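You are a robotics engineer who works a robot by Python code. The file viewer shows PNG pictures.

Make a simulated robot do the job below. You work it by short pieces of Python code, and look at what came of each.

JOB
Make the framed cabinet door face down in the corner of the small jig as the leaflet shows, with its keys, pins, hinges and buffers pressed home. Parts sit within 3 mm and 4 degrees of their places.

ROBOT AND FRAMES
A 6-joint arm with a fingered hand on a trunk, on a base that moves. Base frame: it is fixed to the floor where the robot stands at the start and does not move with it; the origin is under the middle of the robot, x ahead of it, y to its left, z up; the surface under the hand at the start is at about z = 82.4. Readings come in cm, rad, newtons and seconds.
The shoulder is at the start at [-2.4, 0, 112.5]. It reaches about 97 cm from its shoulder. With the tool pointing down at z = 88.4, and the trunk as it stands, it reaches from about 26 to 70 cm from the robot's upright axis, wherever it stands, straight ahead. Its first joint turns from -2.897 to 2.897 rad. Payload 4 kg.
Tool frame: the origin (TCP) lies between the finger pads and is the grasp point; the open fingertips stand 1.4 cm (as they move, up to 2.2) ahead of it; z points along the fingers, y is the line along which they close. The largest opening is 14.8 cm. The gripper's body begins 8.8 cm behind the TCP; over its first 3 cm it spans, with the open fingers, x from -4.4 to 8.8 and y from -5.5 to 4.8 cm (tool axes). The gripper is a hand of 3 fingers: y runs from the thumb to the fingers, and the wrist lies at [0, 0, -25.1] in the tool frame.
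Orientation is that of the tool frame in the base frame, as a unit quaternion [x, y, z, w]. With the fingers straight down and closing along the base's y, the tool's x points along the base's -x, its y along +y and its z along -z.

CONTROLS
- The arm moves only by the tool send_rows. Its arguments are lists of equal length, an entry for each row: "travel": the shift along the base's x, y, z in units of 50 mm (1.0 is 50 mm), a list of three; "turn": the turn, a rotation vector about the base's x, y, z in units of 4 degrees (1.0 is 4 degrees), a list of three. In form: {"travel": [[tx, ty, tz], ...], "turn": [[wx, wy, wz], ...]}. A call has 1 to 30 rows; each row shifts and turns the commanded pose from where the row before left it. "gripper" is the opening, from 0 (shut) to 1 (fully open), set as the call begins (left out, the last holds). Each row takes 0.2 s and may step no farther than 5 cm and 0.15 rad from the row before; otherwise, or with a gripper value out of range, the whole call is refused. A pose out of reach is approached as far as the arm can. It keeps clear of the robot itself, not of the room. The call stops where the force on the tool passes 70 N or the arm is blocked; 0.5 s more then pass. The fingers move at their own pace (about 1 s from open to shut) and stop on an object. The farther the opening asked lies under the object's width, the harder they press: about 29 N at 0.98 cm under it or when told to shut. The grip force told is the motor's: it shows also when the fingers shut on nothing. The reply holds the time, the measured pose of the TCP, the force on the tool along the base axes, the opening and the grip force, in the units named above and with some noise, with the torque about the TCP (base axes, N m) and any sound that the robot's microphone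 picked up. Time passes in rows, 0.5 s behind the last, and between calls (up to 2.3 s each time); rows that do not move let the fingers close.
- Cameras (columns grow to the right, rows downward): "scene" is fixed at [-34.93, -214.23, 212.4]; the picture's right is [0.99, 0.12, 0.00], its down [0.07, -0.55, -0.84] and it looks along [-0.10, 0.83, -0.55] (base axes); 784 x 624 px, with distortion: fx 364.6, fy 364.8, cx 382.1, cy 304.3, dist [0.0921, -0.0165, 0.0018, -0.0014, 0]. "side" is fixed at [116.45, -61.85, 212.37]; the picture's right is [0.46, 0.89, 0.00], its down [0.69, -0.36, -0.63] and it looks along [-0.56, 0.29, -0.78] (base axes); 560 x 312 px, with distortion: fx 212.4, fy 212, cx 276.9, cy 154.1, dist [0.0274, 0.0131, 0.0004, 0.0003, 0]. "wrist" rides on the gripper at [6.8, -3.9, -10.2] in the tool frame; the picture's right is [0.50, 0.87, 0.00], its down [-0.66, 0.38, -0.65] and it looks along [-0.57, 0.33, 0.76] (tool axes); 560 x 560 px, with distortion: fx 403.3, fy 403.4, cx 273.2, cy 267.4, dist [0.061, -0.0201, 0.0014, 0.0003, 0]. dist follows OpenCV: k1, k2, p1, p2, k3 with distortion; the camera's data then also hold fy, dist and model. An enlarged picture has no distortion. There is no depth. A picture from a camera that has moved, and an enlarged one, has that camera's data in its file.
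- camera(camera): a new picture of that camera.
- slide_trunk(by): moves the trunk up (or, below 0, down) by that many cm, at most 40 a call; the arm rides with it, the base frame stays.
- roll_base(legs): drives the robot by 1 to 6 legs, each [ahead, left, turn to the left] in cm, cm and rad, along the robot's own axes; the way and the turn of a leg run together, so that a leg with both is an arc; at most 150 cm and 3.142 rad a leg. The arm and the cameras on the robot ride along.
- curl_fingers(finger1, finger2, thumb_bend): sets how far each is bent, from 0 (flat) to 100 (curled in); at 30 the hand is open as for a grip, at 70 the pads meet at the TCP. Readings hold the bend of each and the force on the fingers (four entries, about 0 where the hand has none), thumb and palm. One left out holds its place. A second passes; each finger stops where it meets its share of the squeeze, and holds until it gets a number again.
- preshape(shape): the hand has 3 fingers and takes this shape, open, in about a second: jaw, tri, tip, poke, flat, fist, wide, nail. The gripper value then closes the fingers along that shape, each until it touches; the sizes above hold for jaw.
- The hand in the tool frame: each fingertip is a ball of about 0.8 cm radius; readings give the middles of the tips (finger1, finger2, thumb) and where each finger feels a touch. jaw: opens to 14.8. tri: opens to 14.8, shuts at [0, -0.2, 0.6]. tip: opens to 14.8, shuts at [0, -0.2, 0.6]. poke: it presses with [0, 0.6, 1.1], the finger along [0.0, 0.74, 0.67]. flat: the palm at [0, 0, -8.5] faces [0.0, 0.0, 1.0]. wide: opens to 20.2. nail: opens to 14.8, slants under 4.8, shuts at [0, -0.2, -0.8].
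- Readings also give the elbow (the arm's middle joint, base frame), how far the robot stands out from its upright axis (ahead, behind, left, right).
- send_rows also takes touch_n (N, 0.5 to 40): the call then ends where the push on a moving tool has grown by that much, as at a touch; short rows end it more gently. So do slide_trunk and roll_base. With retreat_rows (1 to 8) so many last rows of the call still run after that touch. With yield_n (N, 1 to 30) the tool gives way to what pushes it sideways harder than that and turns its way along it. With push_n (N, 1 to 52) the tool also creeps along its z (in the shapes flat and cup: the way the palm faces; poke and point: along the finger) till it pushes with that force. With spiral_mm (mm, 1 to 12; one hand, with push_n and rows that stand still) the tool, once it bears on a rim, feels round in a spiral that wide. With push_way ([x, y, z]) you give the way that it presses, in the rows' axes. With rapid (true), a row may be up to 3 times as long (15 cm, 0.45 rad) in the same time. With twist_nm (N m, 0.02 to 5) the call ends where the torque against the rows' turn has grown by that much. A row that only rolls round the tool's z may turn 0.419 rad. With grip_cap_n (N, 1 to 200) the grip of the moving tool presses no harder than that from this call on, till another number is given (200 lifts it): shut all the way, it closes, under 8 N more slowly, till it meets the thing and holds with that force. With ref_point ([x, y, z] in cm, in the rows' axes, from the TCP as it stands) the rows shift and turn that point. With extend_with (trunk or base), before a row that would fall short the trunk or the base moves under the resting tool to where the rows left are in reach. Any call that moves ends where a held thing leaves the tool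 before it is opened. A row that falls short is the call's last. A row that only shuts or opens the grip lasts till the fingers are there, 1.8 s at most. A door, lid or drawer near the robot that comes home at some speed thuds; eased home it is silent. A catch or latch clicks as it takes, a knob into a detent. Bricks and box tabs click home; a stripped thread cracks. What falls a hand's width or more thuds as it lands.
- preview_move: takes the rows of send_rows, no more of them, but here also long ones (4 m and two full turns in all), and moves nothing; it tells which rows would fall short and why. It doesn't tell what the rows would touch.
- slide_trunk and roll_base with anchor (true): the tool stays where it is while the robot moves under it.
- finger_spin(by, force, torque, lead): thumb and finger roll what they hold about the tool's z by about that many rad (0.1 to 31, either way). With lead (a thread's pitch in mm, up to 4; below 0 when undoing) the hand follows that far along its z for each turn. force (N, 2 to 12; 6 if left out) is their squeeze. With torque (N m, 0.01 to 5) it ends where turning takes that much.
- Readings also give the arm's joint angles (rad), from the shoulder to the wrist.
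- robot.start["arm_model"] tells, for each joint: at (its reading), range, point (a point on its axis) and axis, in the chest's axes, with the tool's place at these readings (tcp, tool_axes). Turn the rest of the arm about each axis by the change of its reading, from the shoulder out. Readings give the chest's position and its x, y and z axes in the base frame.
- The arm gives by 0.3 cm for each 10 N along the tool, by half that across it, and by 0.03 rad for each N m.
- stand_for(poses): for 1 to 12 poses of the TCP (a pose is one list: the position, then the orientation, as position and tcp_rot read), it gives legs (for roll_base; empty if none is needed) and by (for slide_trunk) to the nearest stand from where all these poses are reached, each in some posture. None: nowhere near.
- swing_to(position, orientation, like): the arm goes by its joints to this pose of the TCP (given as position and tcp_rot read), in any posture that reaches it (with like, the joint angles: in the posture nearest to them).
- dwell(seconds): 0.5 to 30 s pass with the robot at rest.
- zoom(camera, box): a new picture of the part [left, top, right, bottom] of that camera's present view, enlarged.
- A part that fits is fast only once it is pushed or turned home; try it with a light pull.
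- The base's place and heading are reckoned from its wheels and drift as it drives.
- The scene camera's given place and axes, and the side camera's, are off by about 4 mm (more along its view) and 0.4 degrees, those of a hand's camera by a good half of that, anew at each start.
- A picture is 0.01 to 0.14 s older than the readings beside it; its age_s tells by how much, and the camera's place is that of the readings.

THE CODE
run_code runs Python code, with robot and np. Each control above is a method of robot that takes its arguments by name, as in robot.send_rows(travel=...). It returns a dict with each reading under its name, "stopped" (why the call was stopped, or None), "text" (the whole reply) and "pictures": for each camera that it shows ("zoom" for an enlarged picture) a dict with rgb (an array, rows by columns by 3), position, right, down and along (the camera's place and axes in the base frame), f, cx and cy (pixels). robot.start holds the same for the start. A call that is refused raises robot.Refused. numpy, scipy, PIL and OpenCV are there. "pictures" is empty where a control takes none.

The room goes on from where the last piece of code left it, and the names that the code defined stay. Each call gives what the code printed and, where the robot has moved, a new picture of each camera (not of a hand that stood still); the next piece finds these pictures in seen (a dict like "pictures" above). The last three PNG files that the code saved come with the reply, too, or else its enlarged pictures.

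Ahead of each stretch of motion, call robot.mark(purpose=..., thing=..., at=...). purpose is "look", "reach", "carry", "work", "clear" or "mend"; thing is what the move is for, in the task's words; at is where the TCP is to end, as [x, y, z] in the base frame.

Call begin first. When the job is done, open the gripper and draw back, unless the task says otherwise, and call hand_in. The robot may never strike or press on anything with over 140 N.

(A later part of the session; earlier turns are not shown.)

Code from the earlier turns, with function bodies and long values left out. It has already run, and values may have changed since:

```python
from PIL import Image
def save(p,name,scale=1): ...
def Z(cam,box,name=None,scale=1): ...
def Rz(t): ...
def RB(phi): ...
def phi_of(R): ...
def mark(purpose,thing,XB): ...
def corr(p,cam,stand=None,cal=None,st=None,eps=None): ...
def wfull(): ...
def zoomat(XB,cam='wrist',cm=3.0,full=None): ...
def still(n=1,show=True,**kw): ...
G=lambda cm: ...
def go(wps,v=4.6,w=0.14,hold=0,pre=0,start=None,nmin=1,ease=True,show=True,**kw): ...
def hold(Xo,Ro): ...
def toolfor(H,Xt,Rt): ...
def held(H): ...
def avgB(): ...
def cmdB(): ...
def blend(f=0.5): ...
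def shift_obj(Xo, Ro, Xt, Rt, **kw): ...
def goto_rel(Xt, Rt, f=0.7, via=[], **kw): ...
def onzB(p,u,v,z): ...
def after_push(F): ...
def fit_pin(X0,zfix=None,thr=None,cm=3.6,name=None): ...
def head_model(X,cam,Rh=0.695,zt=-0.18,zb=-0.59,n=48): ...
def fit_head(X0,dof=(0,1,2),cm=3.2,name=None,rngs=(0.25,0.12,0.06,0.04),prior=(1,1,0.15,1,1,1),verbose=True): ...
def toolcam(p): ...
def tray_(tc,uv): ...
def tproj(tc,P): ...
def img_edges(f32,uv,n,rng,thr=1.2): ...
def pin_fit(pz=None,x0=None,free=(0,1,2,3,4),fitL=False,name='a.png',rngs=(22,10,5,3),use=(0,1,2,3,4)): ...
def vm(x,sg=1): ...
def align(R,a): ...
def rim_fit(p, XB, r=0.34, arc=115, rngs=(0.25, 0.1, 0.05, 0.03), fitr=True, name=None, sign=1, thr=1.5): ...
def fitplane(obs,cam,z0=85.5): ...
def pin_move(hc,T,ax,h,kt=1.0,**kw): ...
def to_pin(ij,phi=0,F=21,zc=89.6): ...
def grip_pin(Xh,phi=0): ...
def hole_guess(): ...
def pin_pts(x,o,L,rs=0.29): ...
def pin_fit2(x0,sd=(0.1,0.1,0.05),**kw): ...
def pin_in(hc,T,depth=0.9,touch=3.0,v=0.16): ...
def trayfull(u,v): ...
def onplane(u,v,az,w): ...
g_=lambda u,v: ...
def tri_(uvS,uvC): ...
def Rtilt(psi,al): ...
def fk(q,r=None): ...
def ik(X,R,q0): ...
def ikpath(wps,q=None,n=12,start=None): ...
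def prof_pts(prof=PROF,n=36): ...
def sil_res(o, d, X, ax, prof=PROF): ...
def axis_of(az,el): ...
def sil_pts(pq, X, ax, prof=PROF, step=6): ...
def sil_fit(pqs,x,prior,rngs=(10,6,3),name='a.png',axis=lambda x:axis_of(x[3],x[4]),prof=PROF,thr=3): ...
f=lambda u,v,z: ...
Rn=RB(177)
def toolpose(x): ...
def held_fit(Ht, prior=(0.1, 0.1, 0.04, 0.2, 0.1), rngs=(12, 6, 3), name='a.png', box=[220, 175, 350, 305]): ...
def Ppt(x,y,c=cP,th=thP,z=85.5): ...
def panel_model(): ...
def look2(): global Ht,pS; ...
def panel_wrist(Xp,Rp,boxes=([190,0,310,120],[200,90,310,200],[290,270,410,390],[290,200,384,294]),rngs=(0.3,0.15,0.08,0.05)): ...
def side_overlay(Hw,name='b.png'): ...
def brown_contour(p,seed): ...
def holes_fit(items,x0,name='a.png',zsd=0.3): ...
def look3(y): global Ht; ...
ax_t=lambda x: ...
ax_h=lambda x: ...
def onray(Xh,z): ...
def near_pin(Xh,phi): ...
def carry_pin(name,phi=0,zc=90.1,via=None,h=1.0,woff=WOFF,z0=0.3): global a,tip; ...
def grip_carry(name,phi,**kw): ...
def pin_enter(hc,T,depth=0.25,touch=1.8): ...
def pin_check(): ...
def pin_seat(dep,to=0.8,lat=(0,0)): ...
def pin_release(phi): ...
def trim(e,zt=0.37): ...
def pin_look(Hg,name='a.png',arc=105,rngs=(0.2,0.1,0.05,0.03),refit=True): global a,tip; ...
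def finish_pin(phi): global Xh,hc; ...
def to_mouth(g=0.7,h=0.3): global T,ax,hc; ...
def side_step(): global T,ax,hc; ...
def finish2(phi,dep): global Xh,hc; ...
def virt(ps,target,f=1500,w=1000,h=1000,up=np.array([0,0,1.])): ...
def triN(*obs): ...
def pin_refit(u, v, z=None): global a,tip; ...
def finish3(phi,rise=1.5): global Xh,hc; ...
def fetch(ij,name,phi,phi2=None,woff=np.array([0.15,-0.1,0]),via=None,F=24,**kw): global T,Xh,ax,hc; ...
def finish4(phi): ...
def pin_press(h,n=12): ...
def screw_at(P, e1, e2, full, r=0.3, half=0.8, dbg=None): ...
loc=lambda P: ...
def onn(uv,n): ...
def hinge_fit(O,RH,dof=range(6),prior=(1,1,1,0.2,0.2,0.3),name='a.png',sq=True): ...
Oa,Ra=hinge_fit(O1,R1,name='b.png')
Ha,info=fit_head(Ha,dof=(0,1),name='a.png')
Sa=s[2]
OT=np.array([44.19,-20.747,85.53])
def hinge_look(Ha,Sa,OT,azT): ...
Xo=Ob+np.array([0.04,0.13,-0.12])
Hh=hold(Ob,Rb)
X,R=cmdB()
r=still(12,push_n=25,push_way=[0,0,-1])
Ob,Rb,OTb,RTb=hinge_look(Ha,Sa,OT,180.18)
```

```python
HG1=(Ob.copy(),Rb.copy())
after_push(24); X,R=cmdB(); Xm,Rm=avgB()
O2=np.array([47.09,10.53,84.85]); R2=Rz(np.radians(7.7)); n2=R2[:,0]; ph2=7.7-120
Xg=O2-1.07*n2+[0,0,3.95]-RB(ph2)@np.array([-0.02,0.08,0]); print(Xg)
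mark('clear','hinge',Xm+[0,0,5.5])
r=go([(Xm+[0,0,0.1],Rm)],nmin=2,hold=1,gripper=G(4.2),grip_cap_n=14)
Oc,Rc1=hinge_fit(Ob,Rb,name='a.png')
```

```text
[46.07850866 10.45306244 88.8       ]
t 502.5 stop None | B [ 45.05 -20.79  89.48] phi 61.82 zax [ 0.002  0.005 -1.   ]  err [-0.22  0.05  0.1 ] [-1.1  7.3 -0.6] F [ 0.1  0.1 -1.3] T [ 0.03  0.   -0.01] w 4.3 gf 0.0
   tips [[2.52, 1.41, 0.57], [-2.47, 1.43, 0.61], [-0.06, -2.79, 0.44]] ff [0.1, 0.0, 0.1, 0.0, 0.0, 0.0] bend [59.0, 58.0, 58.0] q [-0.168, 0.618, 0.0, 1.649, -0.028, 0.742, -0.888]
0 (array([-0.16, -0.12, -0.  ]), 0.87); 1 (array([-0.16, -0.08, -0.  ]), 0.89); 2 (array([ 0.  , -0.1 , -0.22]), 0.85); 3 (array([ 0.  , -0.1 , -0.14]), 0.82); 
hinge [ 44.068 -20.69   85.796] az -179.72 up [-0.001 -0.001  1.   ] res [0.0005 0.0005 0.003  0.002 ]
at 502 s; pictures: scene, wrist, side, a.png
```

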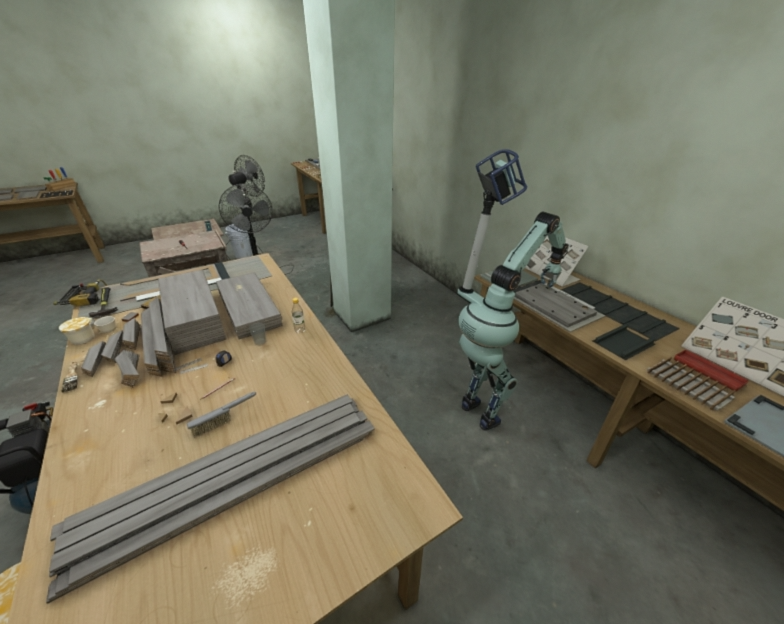

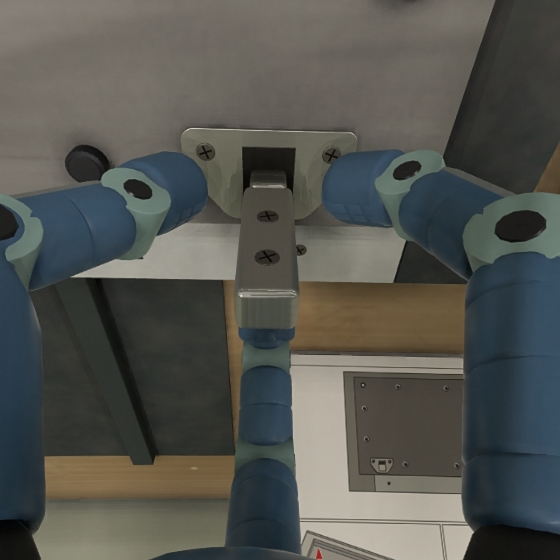

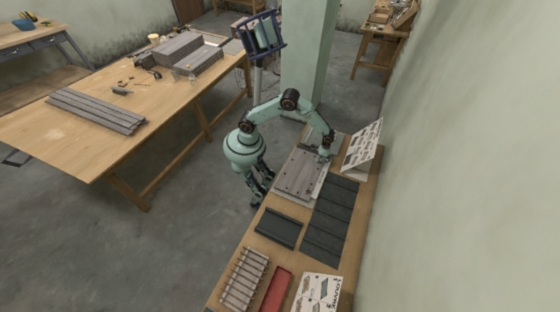

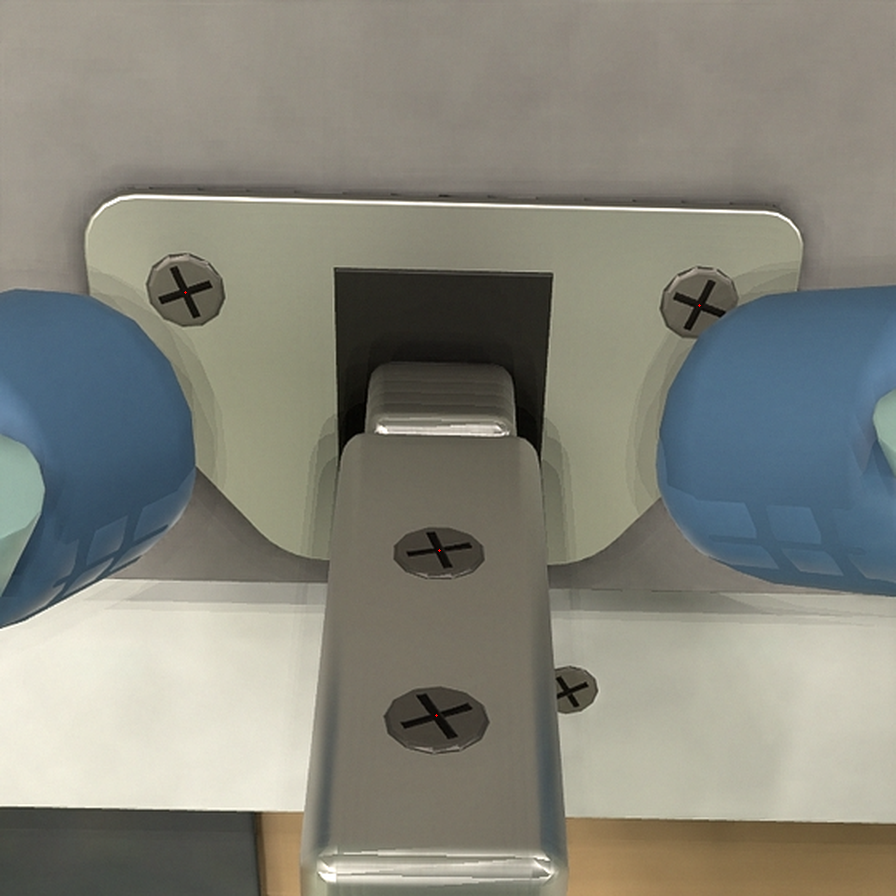

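```python
blend(0.6); X,R=cmdB(); mark('reach','hinge',Xg)
wps=[(X+[0,0,5.8],R),(np.array([45.6,-5,96.0]),RB(-25)),(np.r_[Xg[:2],95.2],RB(ph2)),(np.r_[Xg[:2],93.3],RB(ph2))]
r=go(wps,v=[3,4.6,4.6,2],w=0.145)
O2b,R2b=hinge_fit(O2,R2,name='a.png')
```

```text
t 508.1 stop None | B [46.03 10.5  93.48] phi -112.41 zax [ 0.002 -0.    -1.   ]  err [-0.05  0.05  0.18] [-0.3 -2.2 -2. ] F [-0.4  0.4  0.1] T [-0.    0.03 -0.04] w 4.05 gf 0.0
   tips [[2.52, 1.41, 0.57], [-2.47, 1.43, 0.61], [-0.01, -2.82, 0.59]] ff [0.1, 0.0, 0.0, 0.0, 0.0, 0.0] bend [59.0, 58.0, 59.0] q [-0.646, 0.951, 0.0, 0.89, -0.087, 1.194, 2.639]
0 None; 1 None; 2 None; 3 None; Traceback (most recent call last):
  File "code276", line 4, in <module>
    O2b,R2b=hinge_fit(O2,R2,name='a.png')
            ~~~~~~~~~^^^^^^^^^^^^^^^^^^^^
  File "code263", line 15, in hinge_fit
    s=least_squares(f,np.zeros(len(dof))); On,Rn=ap(s.x)
  File "code263", line 14, in f
    On,Rn=ap(y); return np.r_[np.concatenate([np.cross(On+Rn@P-o,d[0]/np.linalg.norm(d[0])) for P,o,d in obs])/0.005,y/np.array(prior)[dof]]
                              ~~~~~~~~~~~~~~^^^^^^^^^^^^^^^^^^^^^^^^^^^^^^^^^^^^^^^^^^^^^^^^^^^^^^^^^^^^^^^^^^
ValueError: need at least one array to concatenate
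at 508 s; pictures: scene, wrist, side, 2903_zoom.png, 2904_zoom.png, 2905_zoom.png
```

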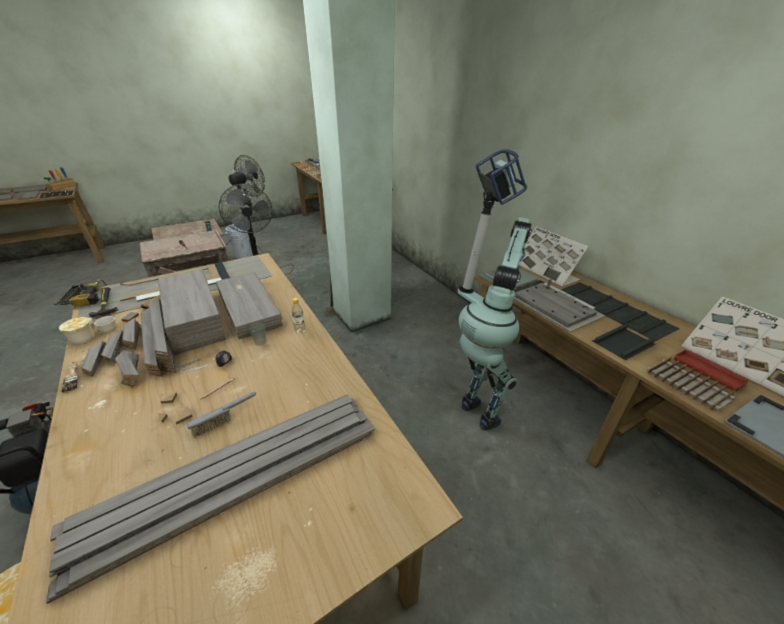

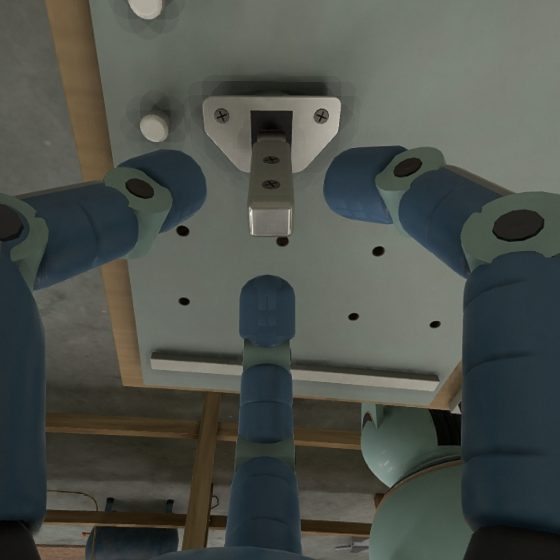

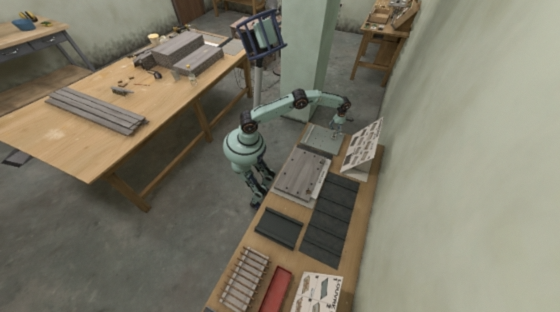

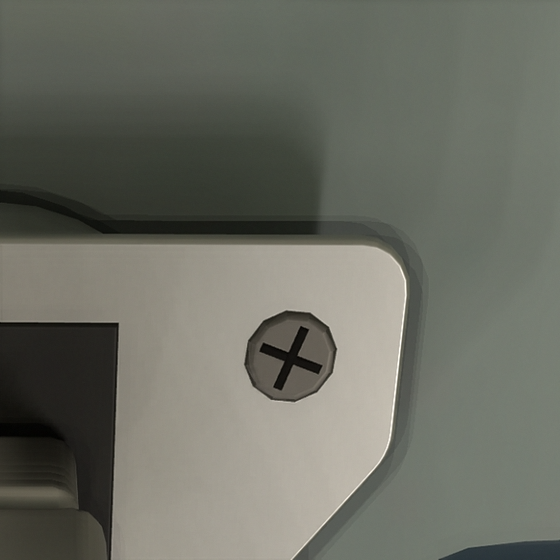

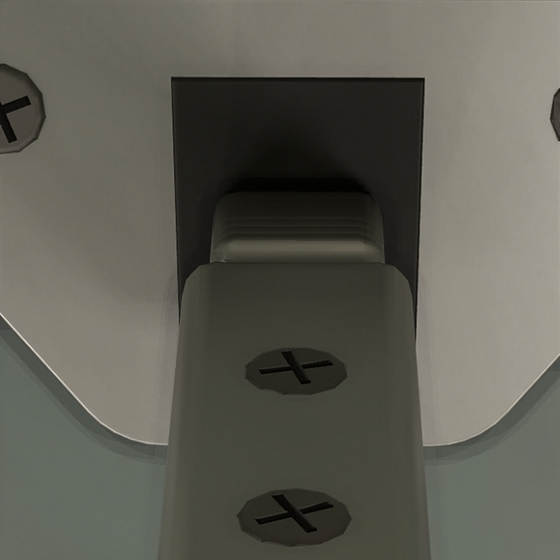

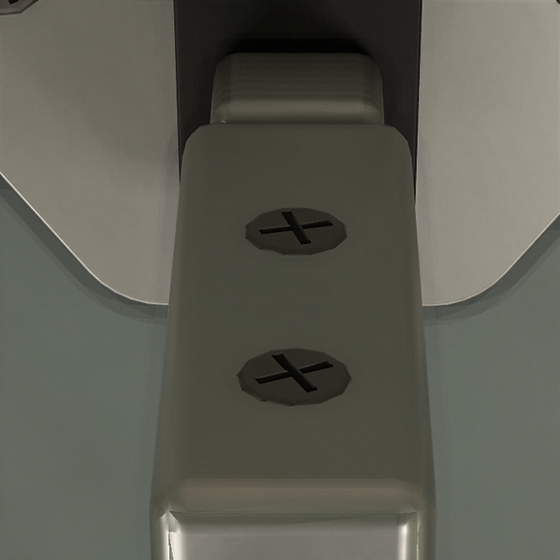

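```python
full=wfull(); q=corr(full,'wrist')
a=onzB(q,222,116,84.95); b=onzB(q,321,116.5,84.95); print(a,b,np.linalg.norm(a-b))
O2b,R2b=hinge_fit((a+b)/2,R2,name='a.png'); O2b,R2b=hinge_fit(O2b,R2b,name='a.png')
pb1=Z('wrist',[107,81,201,175],'b.png',1.5); pb2=Z('wrist',[100,0,194,94],'c.png',1.5)
BV=[(corr(pb1,'wrist'),corr(pb2,'wrist'),O2b.copy(),R2b.copy())]
print(onzB(q,154,128,84.6),onzB(q,145,5,84.6))
```

```text
[46.33792161 12.62372843 84.95      ] [46.91613452  8.14435781 84.95      ] 4.5165353180518615
0 (array([-0.04,  0.  ,  0.  ]), 0.87); 1 (array([-0.06, -0.02,  0.  ]), 0.88); 2 (array([-0.  ,  0.  ,  0.15]), 0.82); 3 (array([-0.  ,  0.  ,  0.15]), 0.82); 
hinge [46.602 10.381 85.03 ] az 7.42 up [-0.003 -0.     1.   ] res [0.0005 0.0005 0.0015 0.001 ]
0 (array([0., 0., 0.]), 0.88); 1 (array([0., 0., 0.]), 0.89); 2 (array([ 0., -0.,  0.]), 0.82); 3 (array([-0.,  0., -0.]), 0.82); 
hinge [46.601 10.382 85.024] az 7.43 up [-0.004 -0.001  1.   ] res [0.0005 0.0005 0.002  0.0015]
[45.20813491 15.81700206 84.6       ] [50.17295584 15.88145179 84.6       ]
at 508 s; pictures: a.png, b.png, c.png
```

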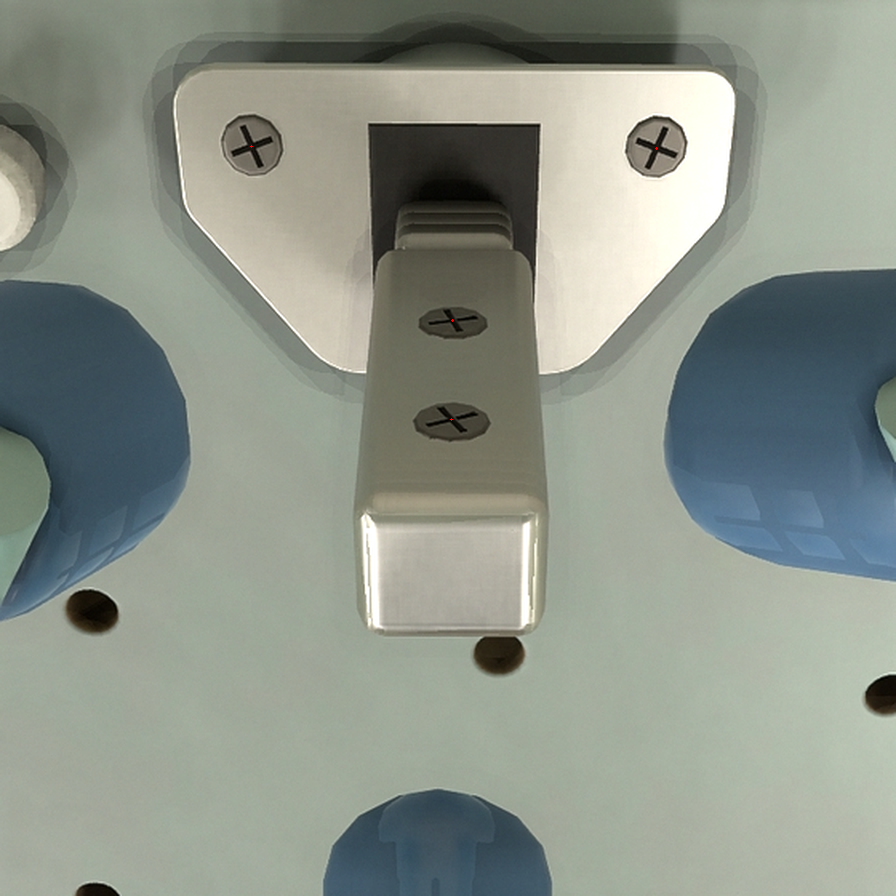

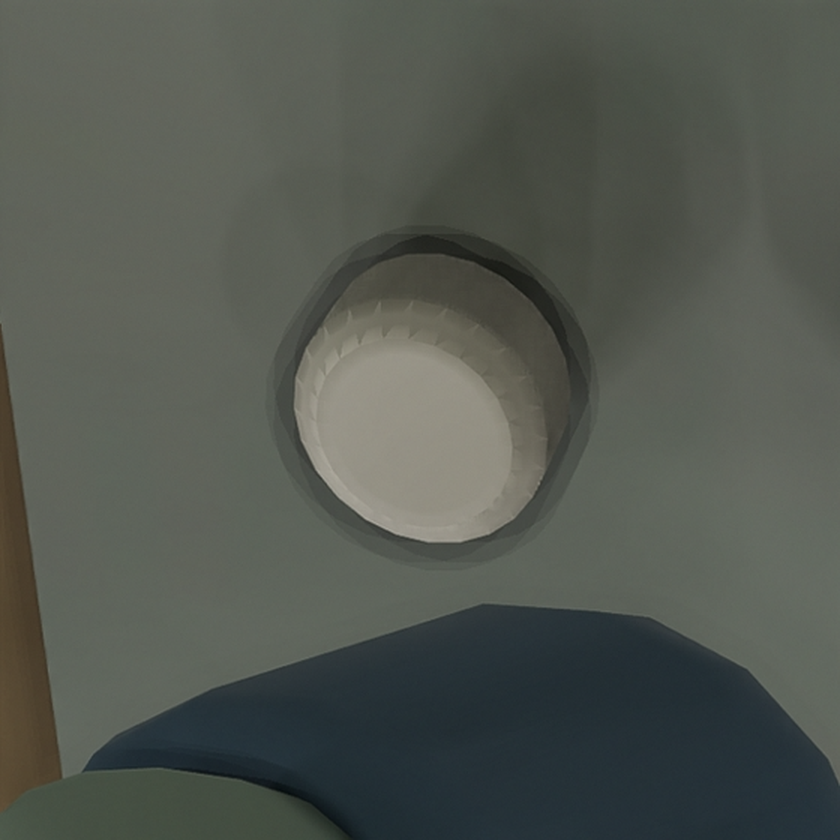

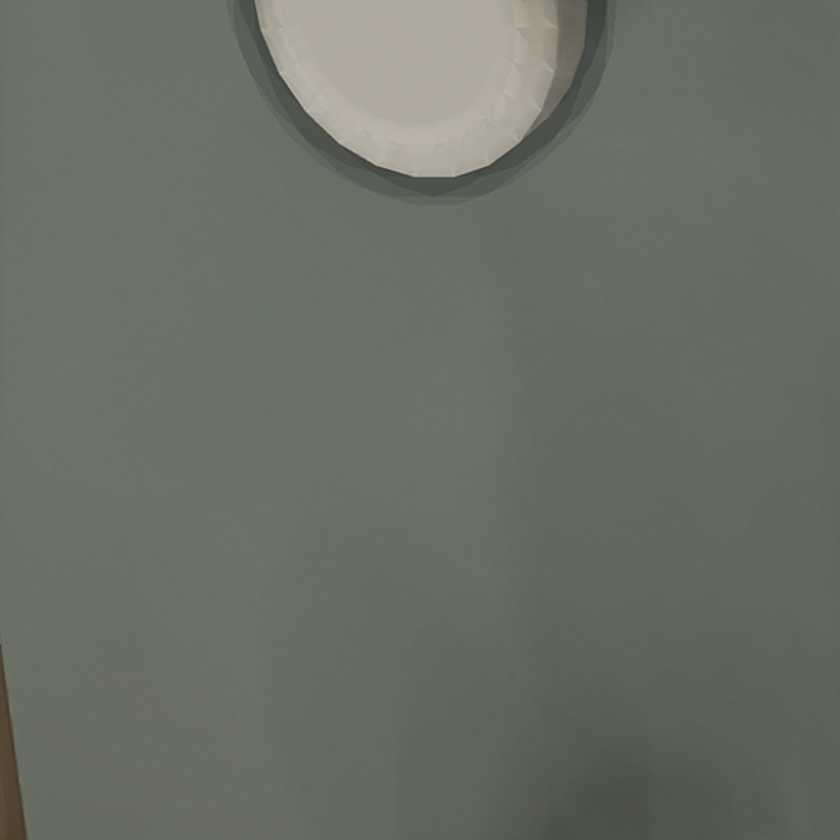

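```python
O2,R2=O2b,Rz(np.radians(7.43)); n2=R2[:,0]; ph2=7.43-120+1.0
Xg=O2-1.07*n2+[0,0,3.9]-RB(ph2)@np.array([-0.02,0.08,0]); print(Xg); mark('reach','hinge',Xg)
r=goto_rel(Xg,ph2,f=0.5,via=[Xg+[0,0,3]],v=[1.2,1.6],hold=1)
O2b,R2b=hinge_fit(O2,R2,name='a.png'); print(hold(O2b,R2b),Hh)
full=wfull(); pb1=zoomat(np.array([45.2,15.8,84.5]),cm=3.0,full=full); save(pb1,'b.png',1.5); BV.append((corr(pb1,'wrist'),None,O2b.copy(),R2b.copy()))
```

```text
[45.58759095 10.31034945 88.92423077]
t 509.6 stop None | B [45.72 10.28 89.06] phi -111.91 zax [ 0.002  0.001 -1.   ]  err [ 0.1  -0.01  0.23] [ 0.4 -2.5 -6.6] F [ 0.2  0.1 -0.8] T [ 0.03  0.01 -0.01] w 4.05 gf 0.0
   tips [[2.52, 1.41, 0.57], [-2.47, 1.43, 0.61], [-0.01, -2.82, 0.59]] ff [0.0, 0.0, 0.0, 0.0, 0.0, 0.1] bend [59.0, 58.0, 59.0] q [-0.641, 0.988, 0.0, 0.948, -0.091, 1.1, 2.634]
0 (array([0.06, 0.06, 0.  ]), 0.87); 1 (array([0.05, 0.06, 0.  ]), 0.89); 2 (array([-0.01,  0.05, -0.11]), 0.85); 3 (array([-0.01,  0.05, -0.09]), 0.82); 
hinge [46.654 10.439 85.02 ] az 7.34 up [ 0.001 -0.001  1.   ] res [0.0005 0.0005 0.0025 0.0015]
(array([ 0.805493  , -0.49246491,  4.04674014]), array([[ 8.72466020e-01, -4.88666293e-01,  2.87931559e-03],
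       [-4.88665357e-01, -8.72470642e-01, -1.06798713e-03],
       [ 3.03400441e-03, -4.75239349e-04, -9.99995282e-01]])) (array([ 0.97152909, -0.42715839,  3.8318722 ]), array([[ 8.79634122e-01, -4.75650668e-01,  4.55774424e-04],
       [-4.75646170e-01, -8.79620729e-01,  5.29609370e-03],
       [-2.11820464e-03, -4.87541292e-03, -9.99985852e-01]]))
at 510 s; pictures: scene, wrist, side, a.png, b.png
```

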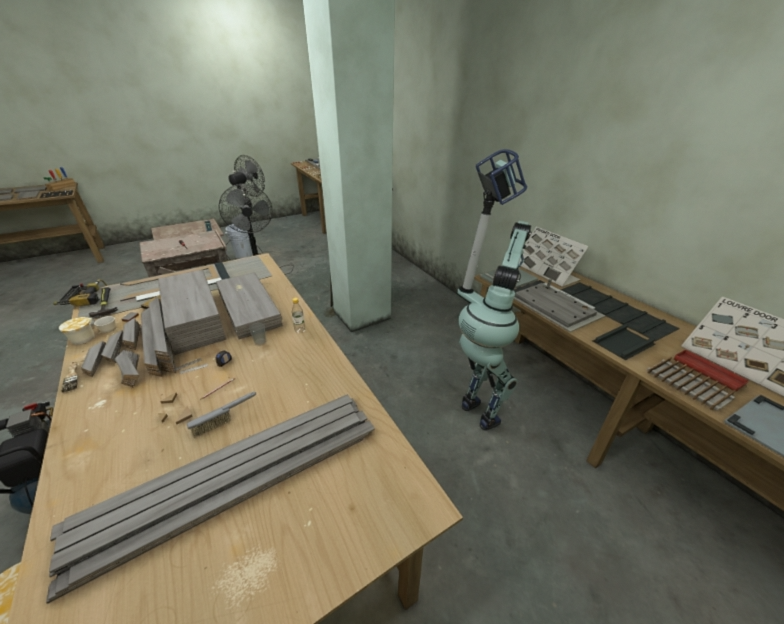

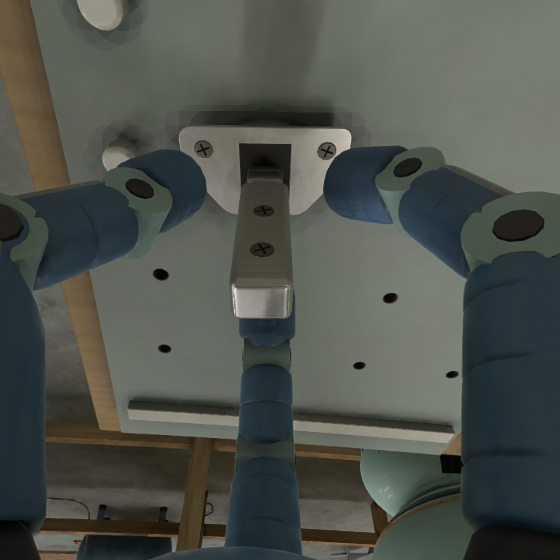

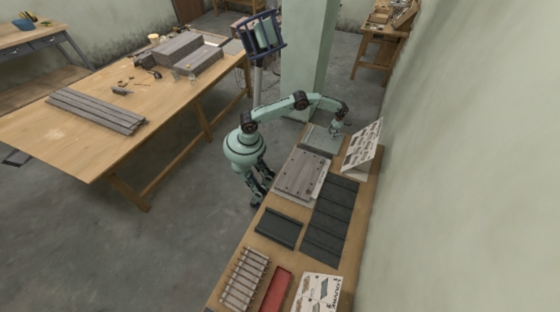

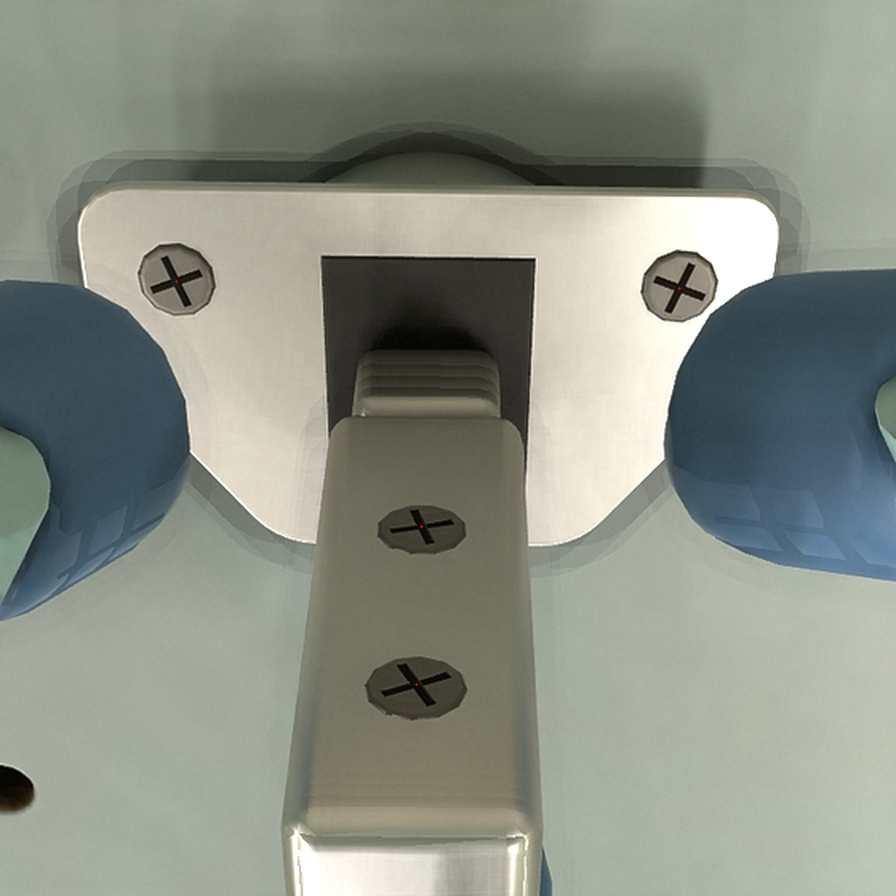

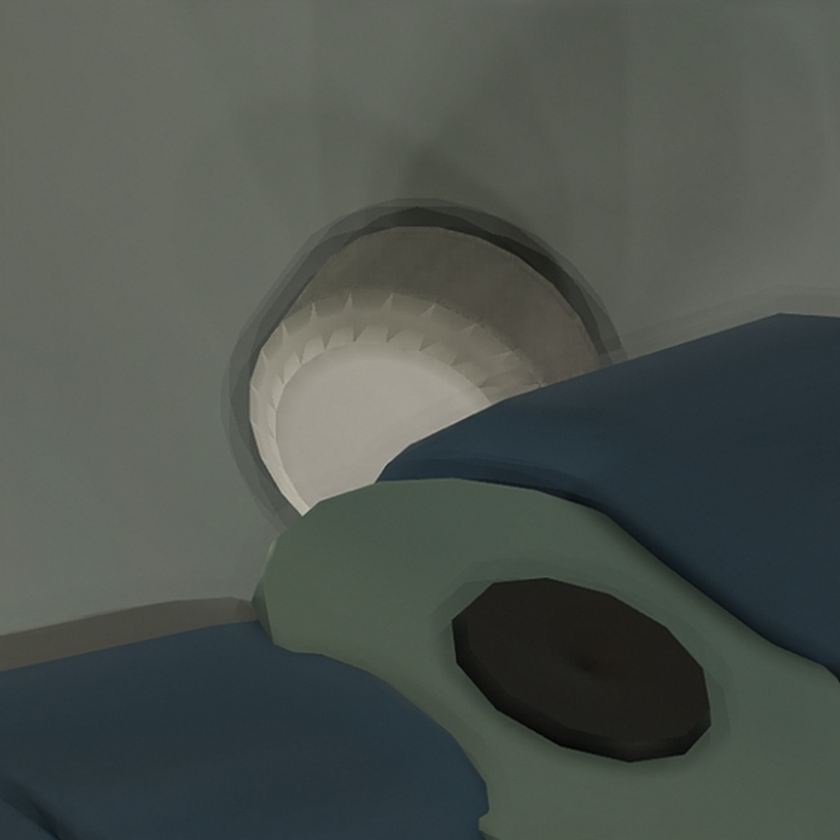

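```python
pb2=Z('wrist',[55,0,149,94],'c.png',1.5); BV.append((None,corr(pb2,'wrist'),O2b.copy(),R2b.copy()))
X,R=cmdB(); r=go([(X+R@np.array([-0.12,-0.04,0.1]),R)],nmin=1,hold=5,gripper=0,grip_cap_n=14)
O2c,R2c=hinge_fit(O2b,R2b,name='a.png'); Hh=hold(O2c,R2c); print(Hh)
```

```text
t 511.3 stop None | B [45.56 10.29 88.77] phi -111.87 zax [ 0.002  0.    -1.   ]  err [ 0.04 -0.08  0.04] [ 0.4 -3.1 -5.8] F [1.3 0.4 0.2] T [0.01 0.   0.  ] w 1.35 gf 9.6
   tips [[1.26, 0.85, 0.67], [-1.39, 0.65, 0.52], [-0.06, -1.26, 0.46]] ff [12.3, 14.2, 0.1, 0.1, 11.4, 0.0] bend [66.0, 66.0, 66.0] q [-0.642, 0.99, 0.0, 0.951, -0.091, 1.094, 2.635]
   >> mean force: [0.07, 0.3, 0.09]
   >> touch: [[0.76, 0.7, 0.57], [-0.9, 0.5, 0.55], [0.19, -0.78, 0.57]]
0 (array([ 0.24, -0.25, -0.  ]), 0.88); 1 (array([-0.34, -0.31,  0.  ]), 0.89); 2 (array([ 0.03, -0.22,  0.2 ]), 0.75); 3 (array([ 0.03, -0.24,  0.21]), 0.79); 
hinge [46.634 10.159 85.081] az -0.41 up [-0.013 -0.012  1.   ] res [0.001  0.0005 0.0045 0.003 ]
(array([ 1.03986842, -0.27805281,  3.69180445]), array([[ 0.93063014, -0.36591585, -0.00575514],
       [-0.36580839, -0.93058102,  0.01425426],
       [-0.01057149, -0.01116016, -0.99988184]]))
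at 511 s; pictures: scene, wrist, side, c.png, a.png
```

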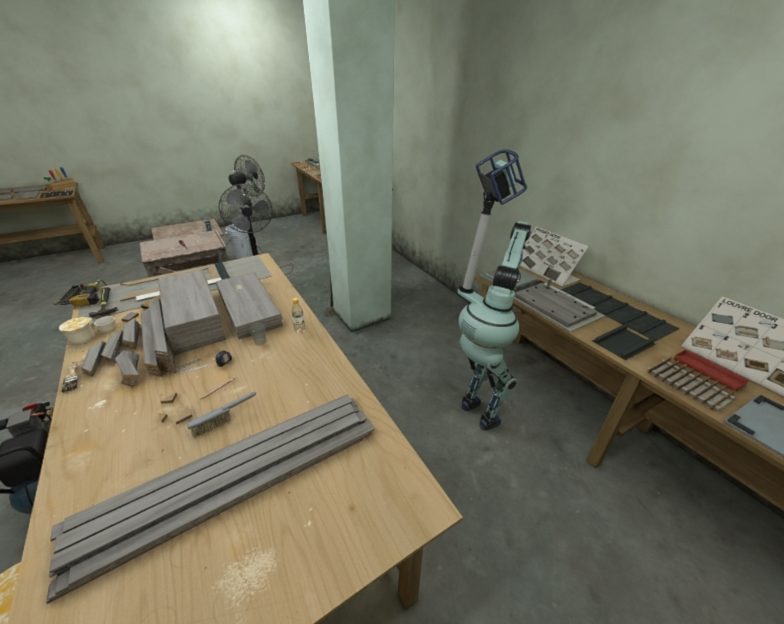

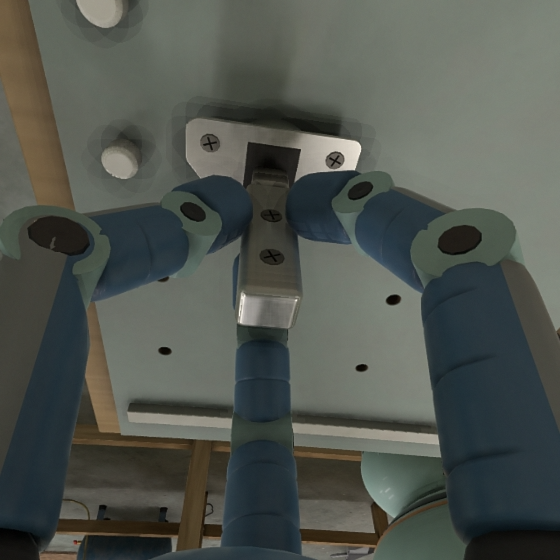

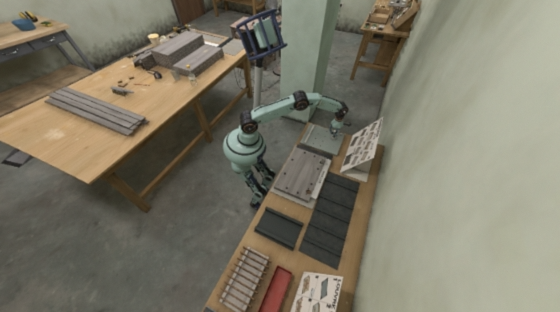

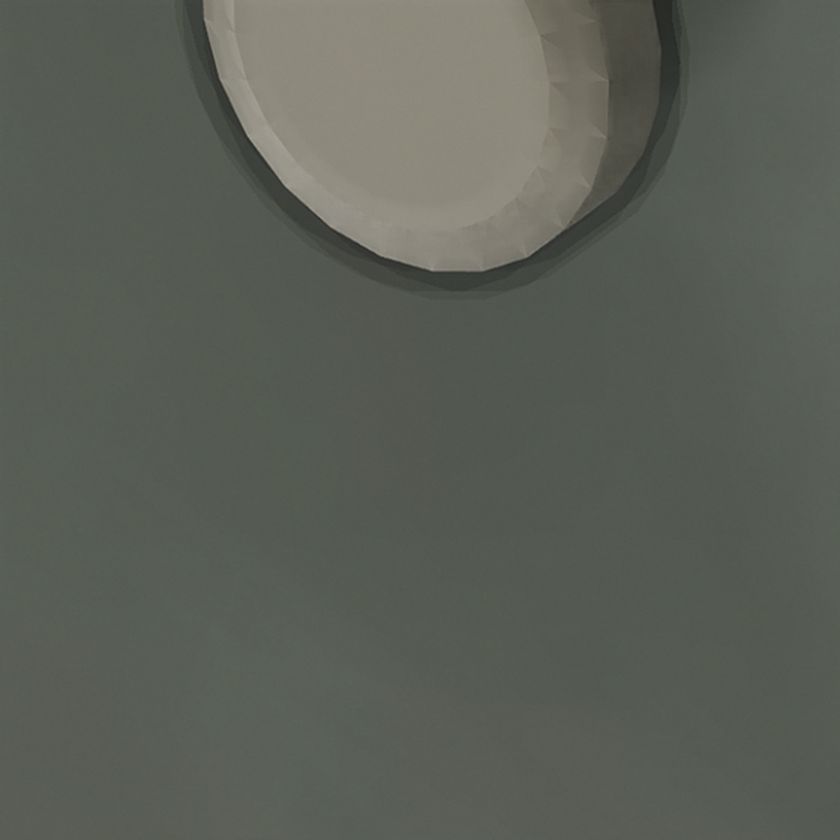

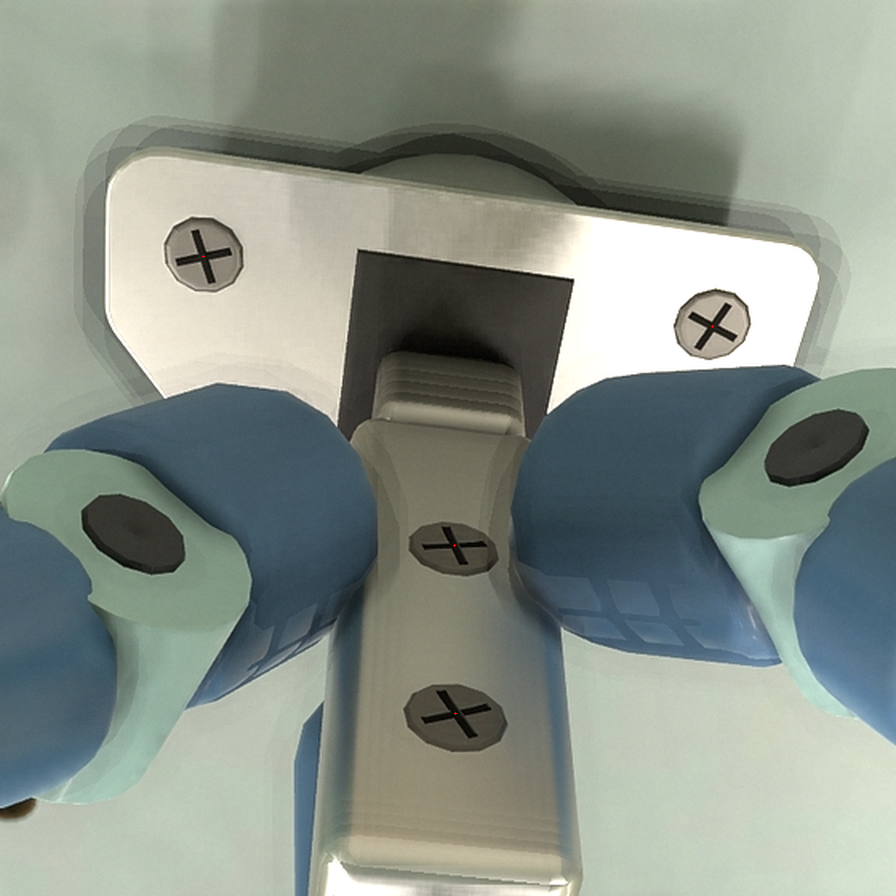

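```python
full=wfull(); pb1=zoomat(np.array([45.2,15.8,84.5]),cm=3.0,full=full); save(pb1,'b.png',1.5); BV.append((corr(pb1,'wrist'),None,None,None))
OT=np.array([44.3,-47.75,85.5]); RT=Rz(np.radians(180.25))
Xt,Rt_=toolfor(Hh,OT+[0,0,3.0],RT); print(Xt,phi_of(Rt_)); mark('carry','hinge',Xt-[0,0,2.8])
X,R=cmdB(); ph0=phi_of(R); ph1=phi_of(Rt_)
wps=[(X+[0,0,3.5],R),(np.array([43.5,-8,99.0]),RB(ph0+(ph1-ph0)*0.35)),(np.array([42.5,-30,99.0]),RB(ph0+(ph1-ph0)*0.72)),(Xt+[0,0,2.5],Rt_),(Xt,Rt_)]
r=go(wps,v=[2,4.6,4.6,4.6,1.6],w=0.145,hold=1)
On,Rn=held(Hh); Oa,Ra=hinge_fit(On,Rn,name='a.png'); print(hold(Oa,Ra)[0],Hh[0])
```

```text
[ 45.33112029 -47.90845722  92.20131624] 68.79037090620939
t 517.4 stop None | B [ 45.21 -47.73  92.13] phi 68.60 zax [ 0.006  0.006 -1.   ]  err [-0.12  0.17 -0.07] [-5.3  4.5 -3.4] F [ 0.   0.  -0.8] T [ 0.04  0.02 -0.01] w 1.16 gf 13.8
   tips [[1.12, 0.68, 0.5], [-1.39, 0.65, 0.52], [0.07, -0.93, 0.44]] ff [12.9, 15.2, 0.0, 0.1, 5.8, 0.0] bend [68.0, 66.0, 68.0] q [0.332, 0.623, 0.0, 1.548, 0.068, 0.841, -1.567]
   >> touch: [[0.49, 0.71, 0.51], [-0.96, 0.6, 0.59], [-0.04, -0.3, 0.41]]
0 None; 1 None; 2 None; 3 None; Traceback (most recent call last):
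  File "code280", line 7, in <module>
    On,Rn=held(Hh); Oa,Ra=hinge_fit(On,Rn,name='a.png'); print(hold(Oa,Ra)[0],Hh[0])
                          ~~~~~~~~~^^^^^^^^^^^^^^^^^^^^
  File "code263", line 15, in hinge_fit
    s=least_squares(f,np.zeros(len(dof))); On,Rn=ap(s.x)
  File "code263", line 14, in f
    On,Rn=ap(y); return np.r_[np.concatenate([np.cross(On+Rn@P-o,d[0]/np.linalg.norm(d[0])) for P,o,d in obs])/0.005,y/np.array(prior)[dof]]
                              ~~~~~~~~~~~~~~^^^^^^^^^^^^^^^^^^^^^^^^^^^^^^^^^^^^^^^^^^^^^^^^^^^^^^^^^^^^^^^^^^
ValueError: need at least one array to concatenate
at 517 s; pictures: scene, wrist, side, b.png
```

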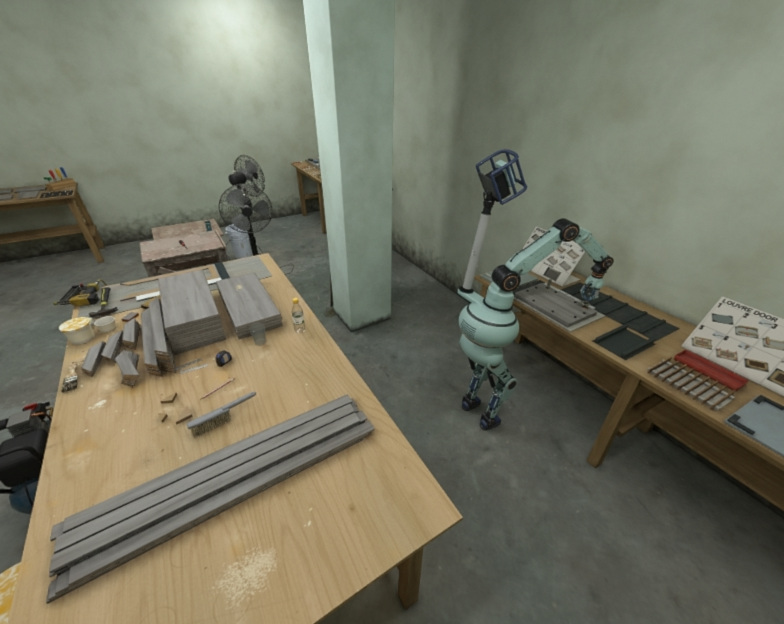

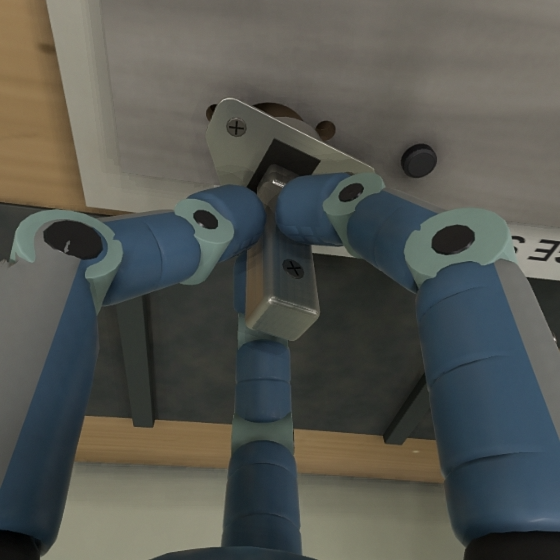

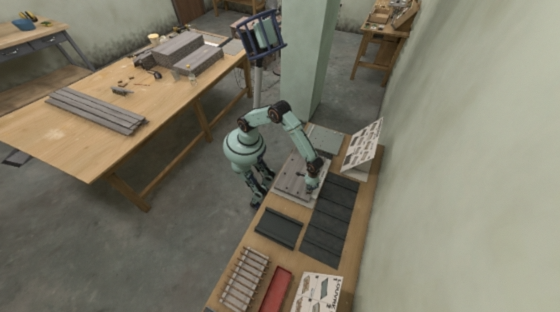

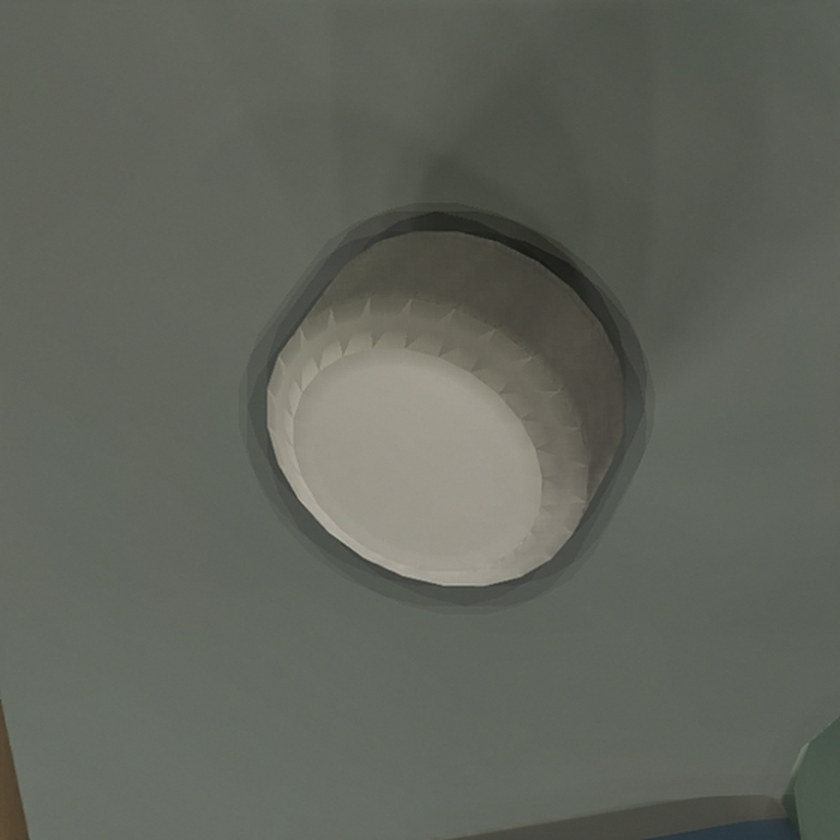

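```python
p=Z('wrist',[150,70,430,350],'a.png',2); full=wfull(); print(full.get('age_s'))
print(np.abs(full['rgb'].astype(float)-seen['wrist']['rgb']).mean())
p=Z('wrist',[230,250,330,350],'b.png',1.5)
```

```text
0.118
0.874281462585034
at 517 s; pictures: a.png, b.png
```

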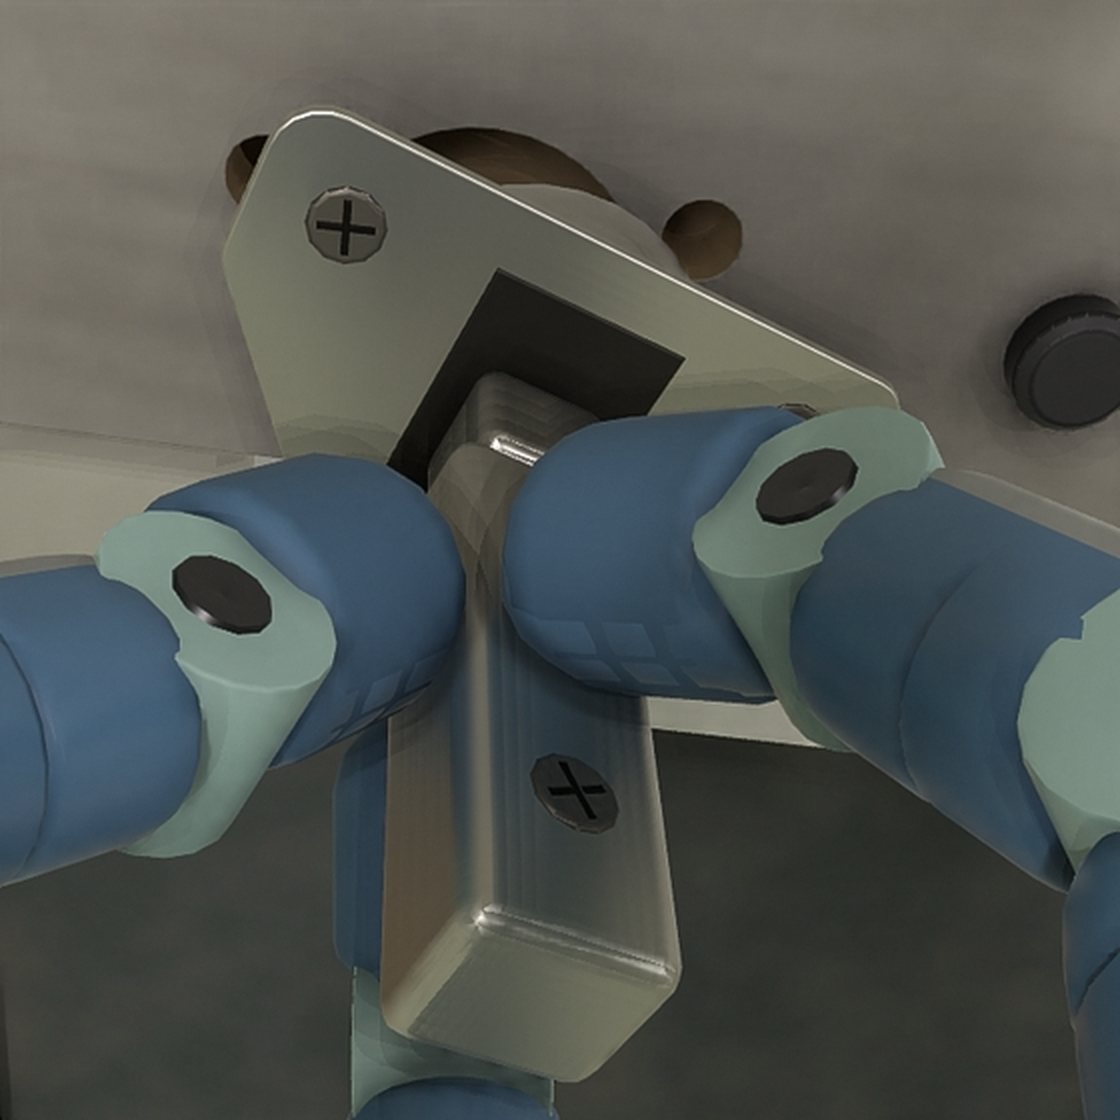

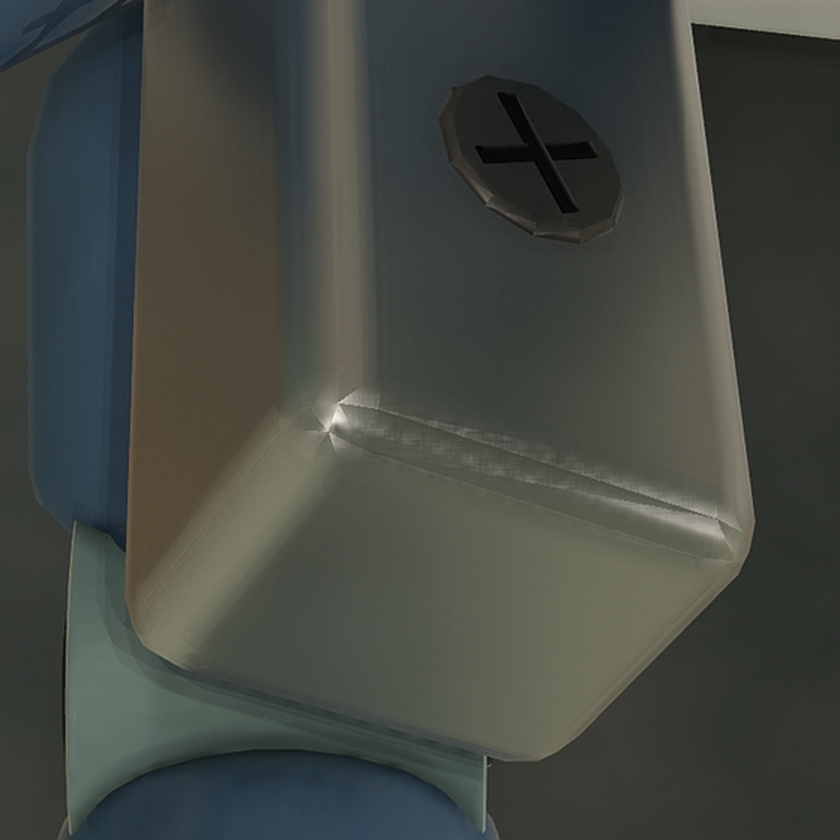

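```python
import os,glob
fs=sorted(glob.glob('*_zoom.png')+glob.glob('**/*_zoom.png',recursive=True),key=os.path.getmtime); print(os.getcwd(),len(fs),fs[-40:])
im=Image.open(fs[-1]); print(im.info)
```

```text
/workdir/runs/start0 1574 ['pics/1164_zoom.png', 'pics/730_zoom.png', 'pics/1795_zoom.png', 'pics/586_zoom.png', 'pics/970_zoom.png', 'pics/394_zoom.png', 'pics/2164_zoom.png', 'pics/724_zoom.png', 'pics/980_zoom.png', 'pics/1046_zoom.png', 'pics/2870_zoom.png', 'pics/2920_zoom.png', 'pics/545_zoom.png', 'pics/1549_zoom.png', 'pics/2910_zoom.png', 'pics/1873_zoom.png', 'pics/2249_zoom.png', 'pics/2201_zoom.png', 'pics/1785_zoom.png', 'pics/1849_zoom.png', 'pics/2790_zoom.png', 'pics/1858_zoom.png', 'pics/432_zoom.png', 'pics/086_zoom.png', 'pics/2723_zoom.png', 'pics/294_zoom.png', 'pics/1570_zoom.png', 'pics/723_zoom.png', 'pics/2850_zoom.png', 'pics/149_zoom.png', 'pics/1777_zoom.png', 'pics/331_zoom.png', 'pics/2329_zoom.png', 'pics/031_zoom.png', 'pics/542_zoom.png', 'pics/1538_zoom.png', 'pics/2327_zoom.png', 'pics/1166_zoom.png', 'pics/2462_zoom.png', 'pics/123_zoom.png']
{}
at 517 s; pictures: none, as the robot has not moved
```

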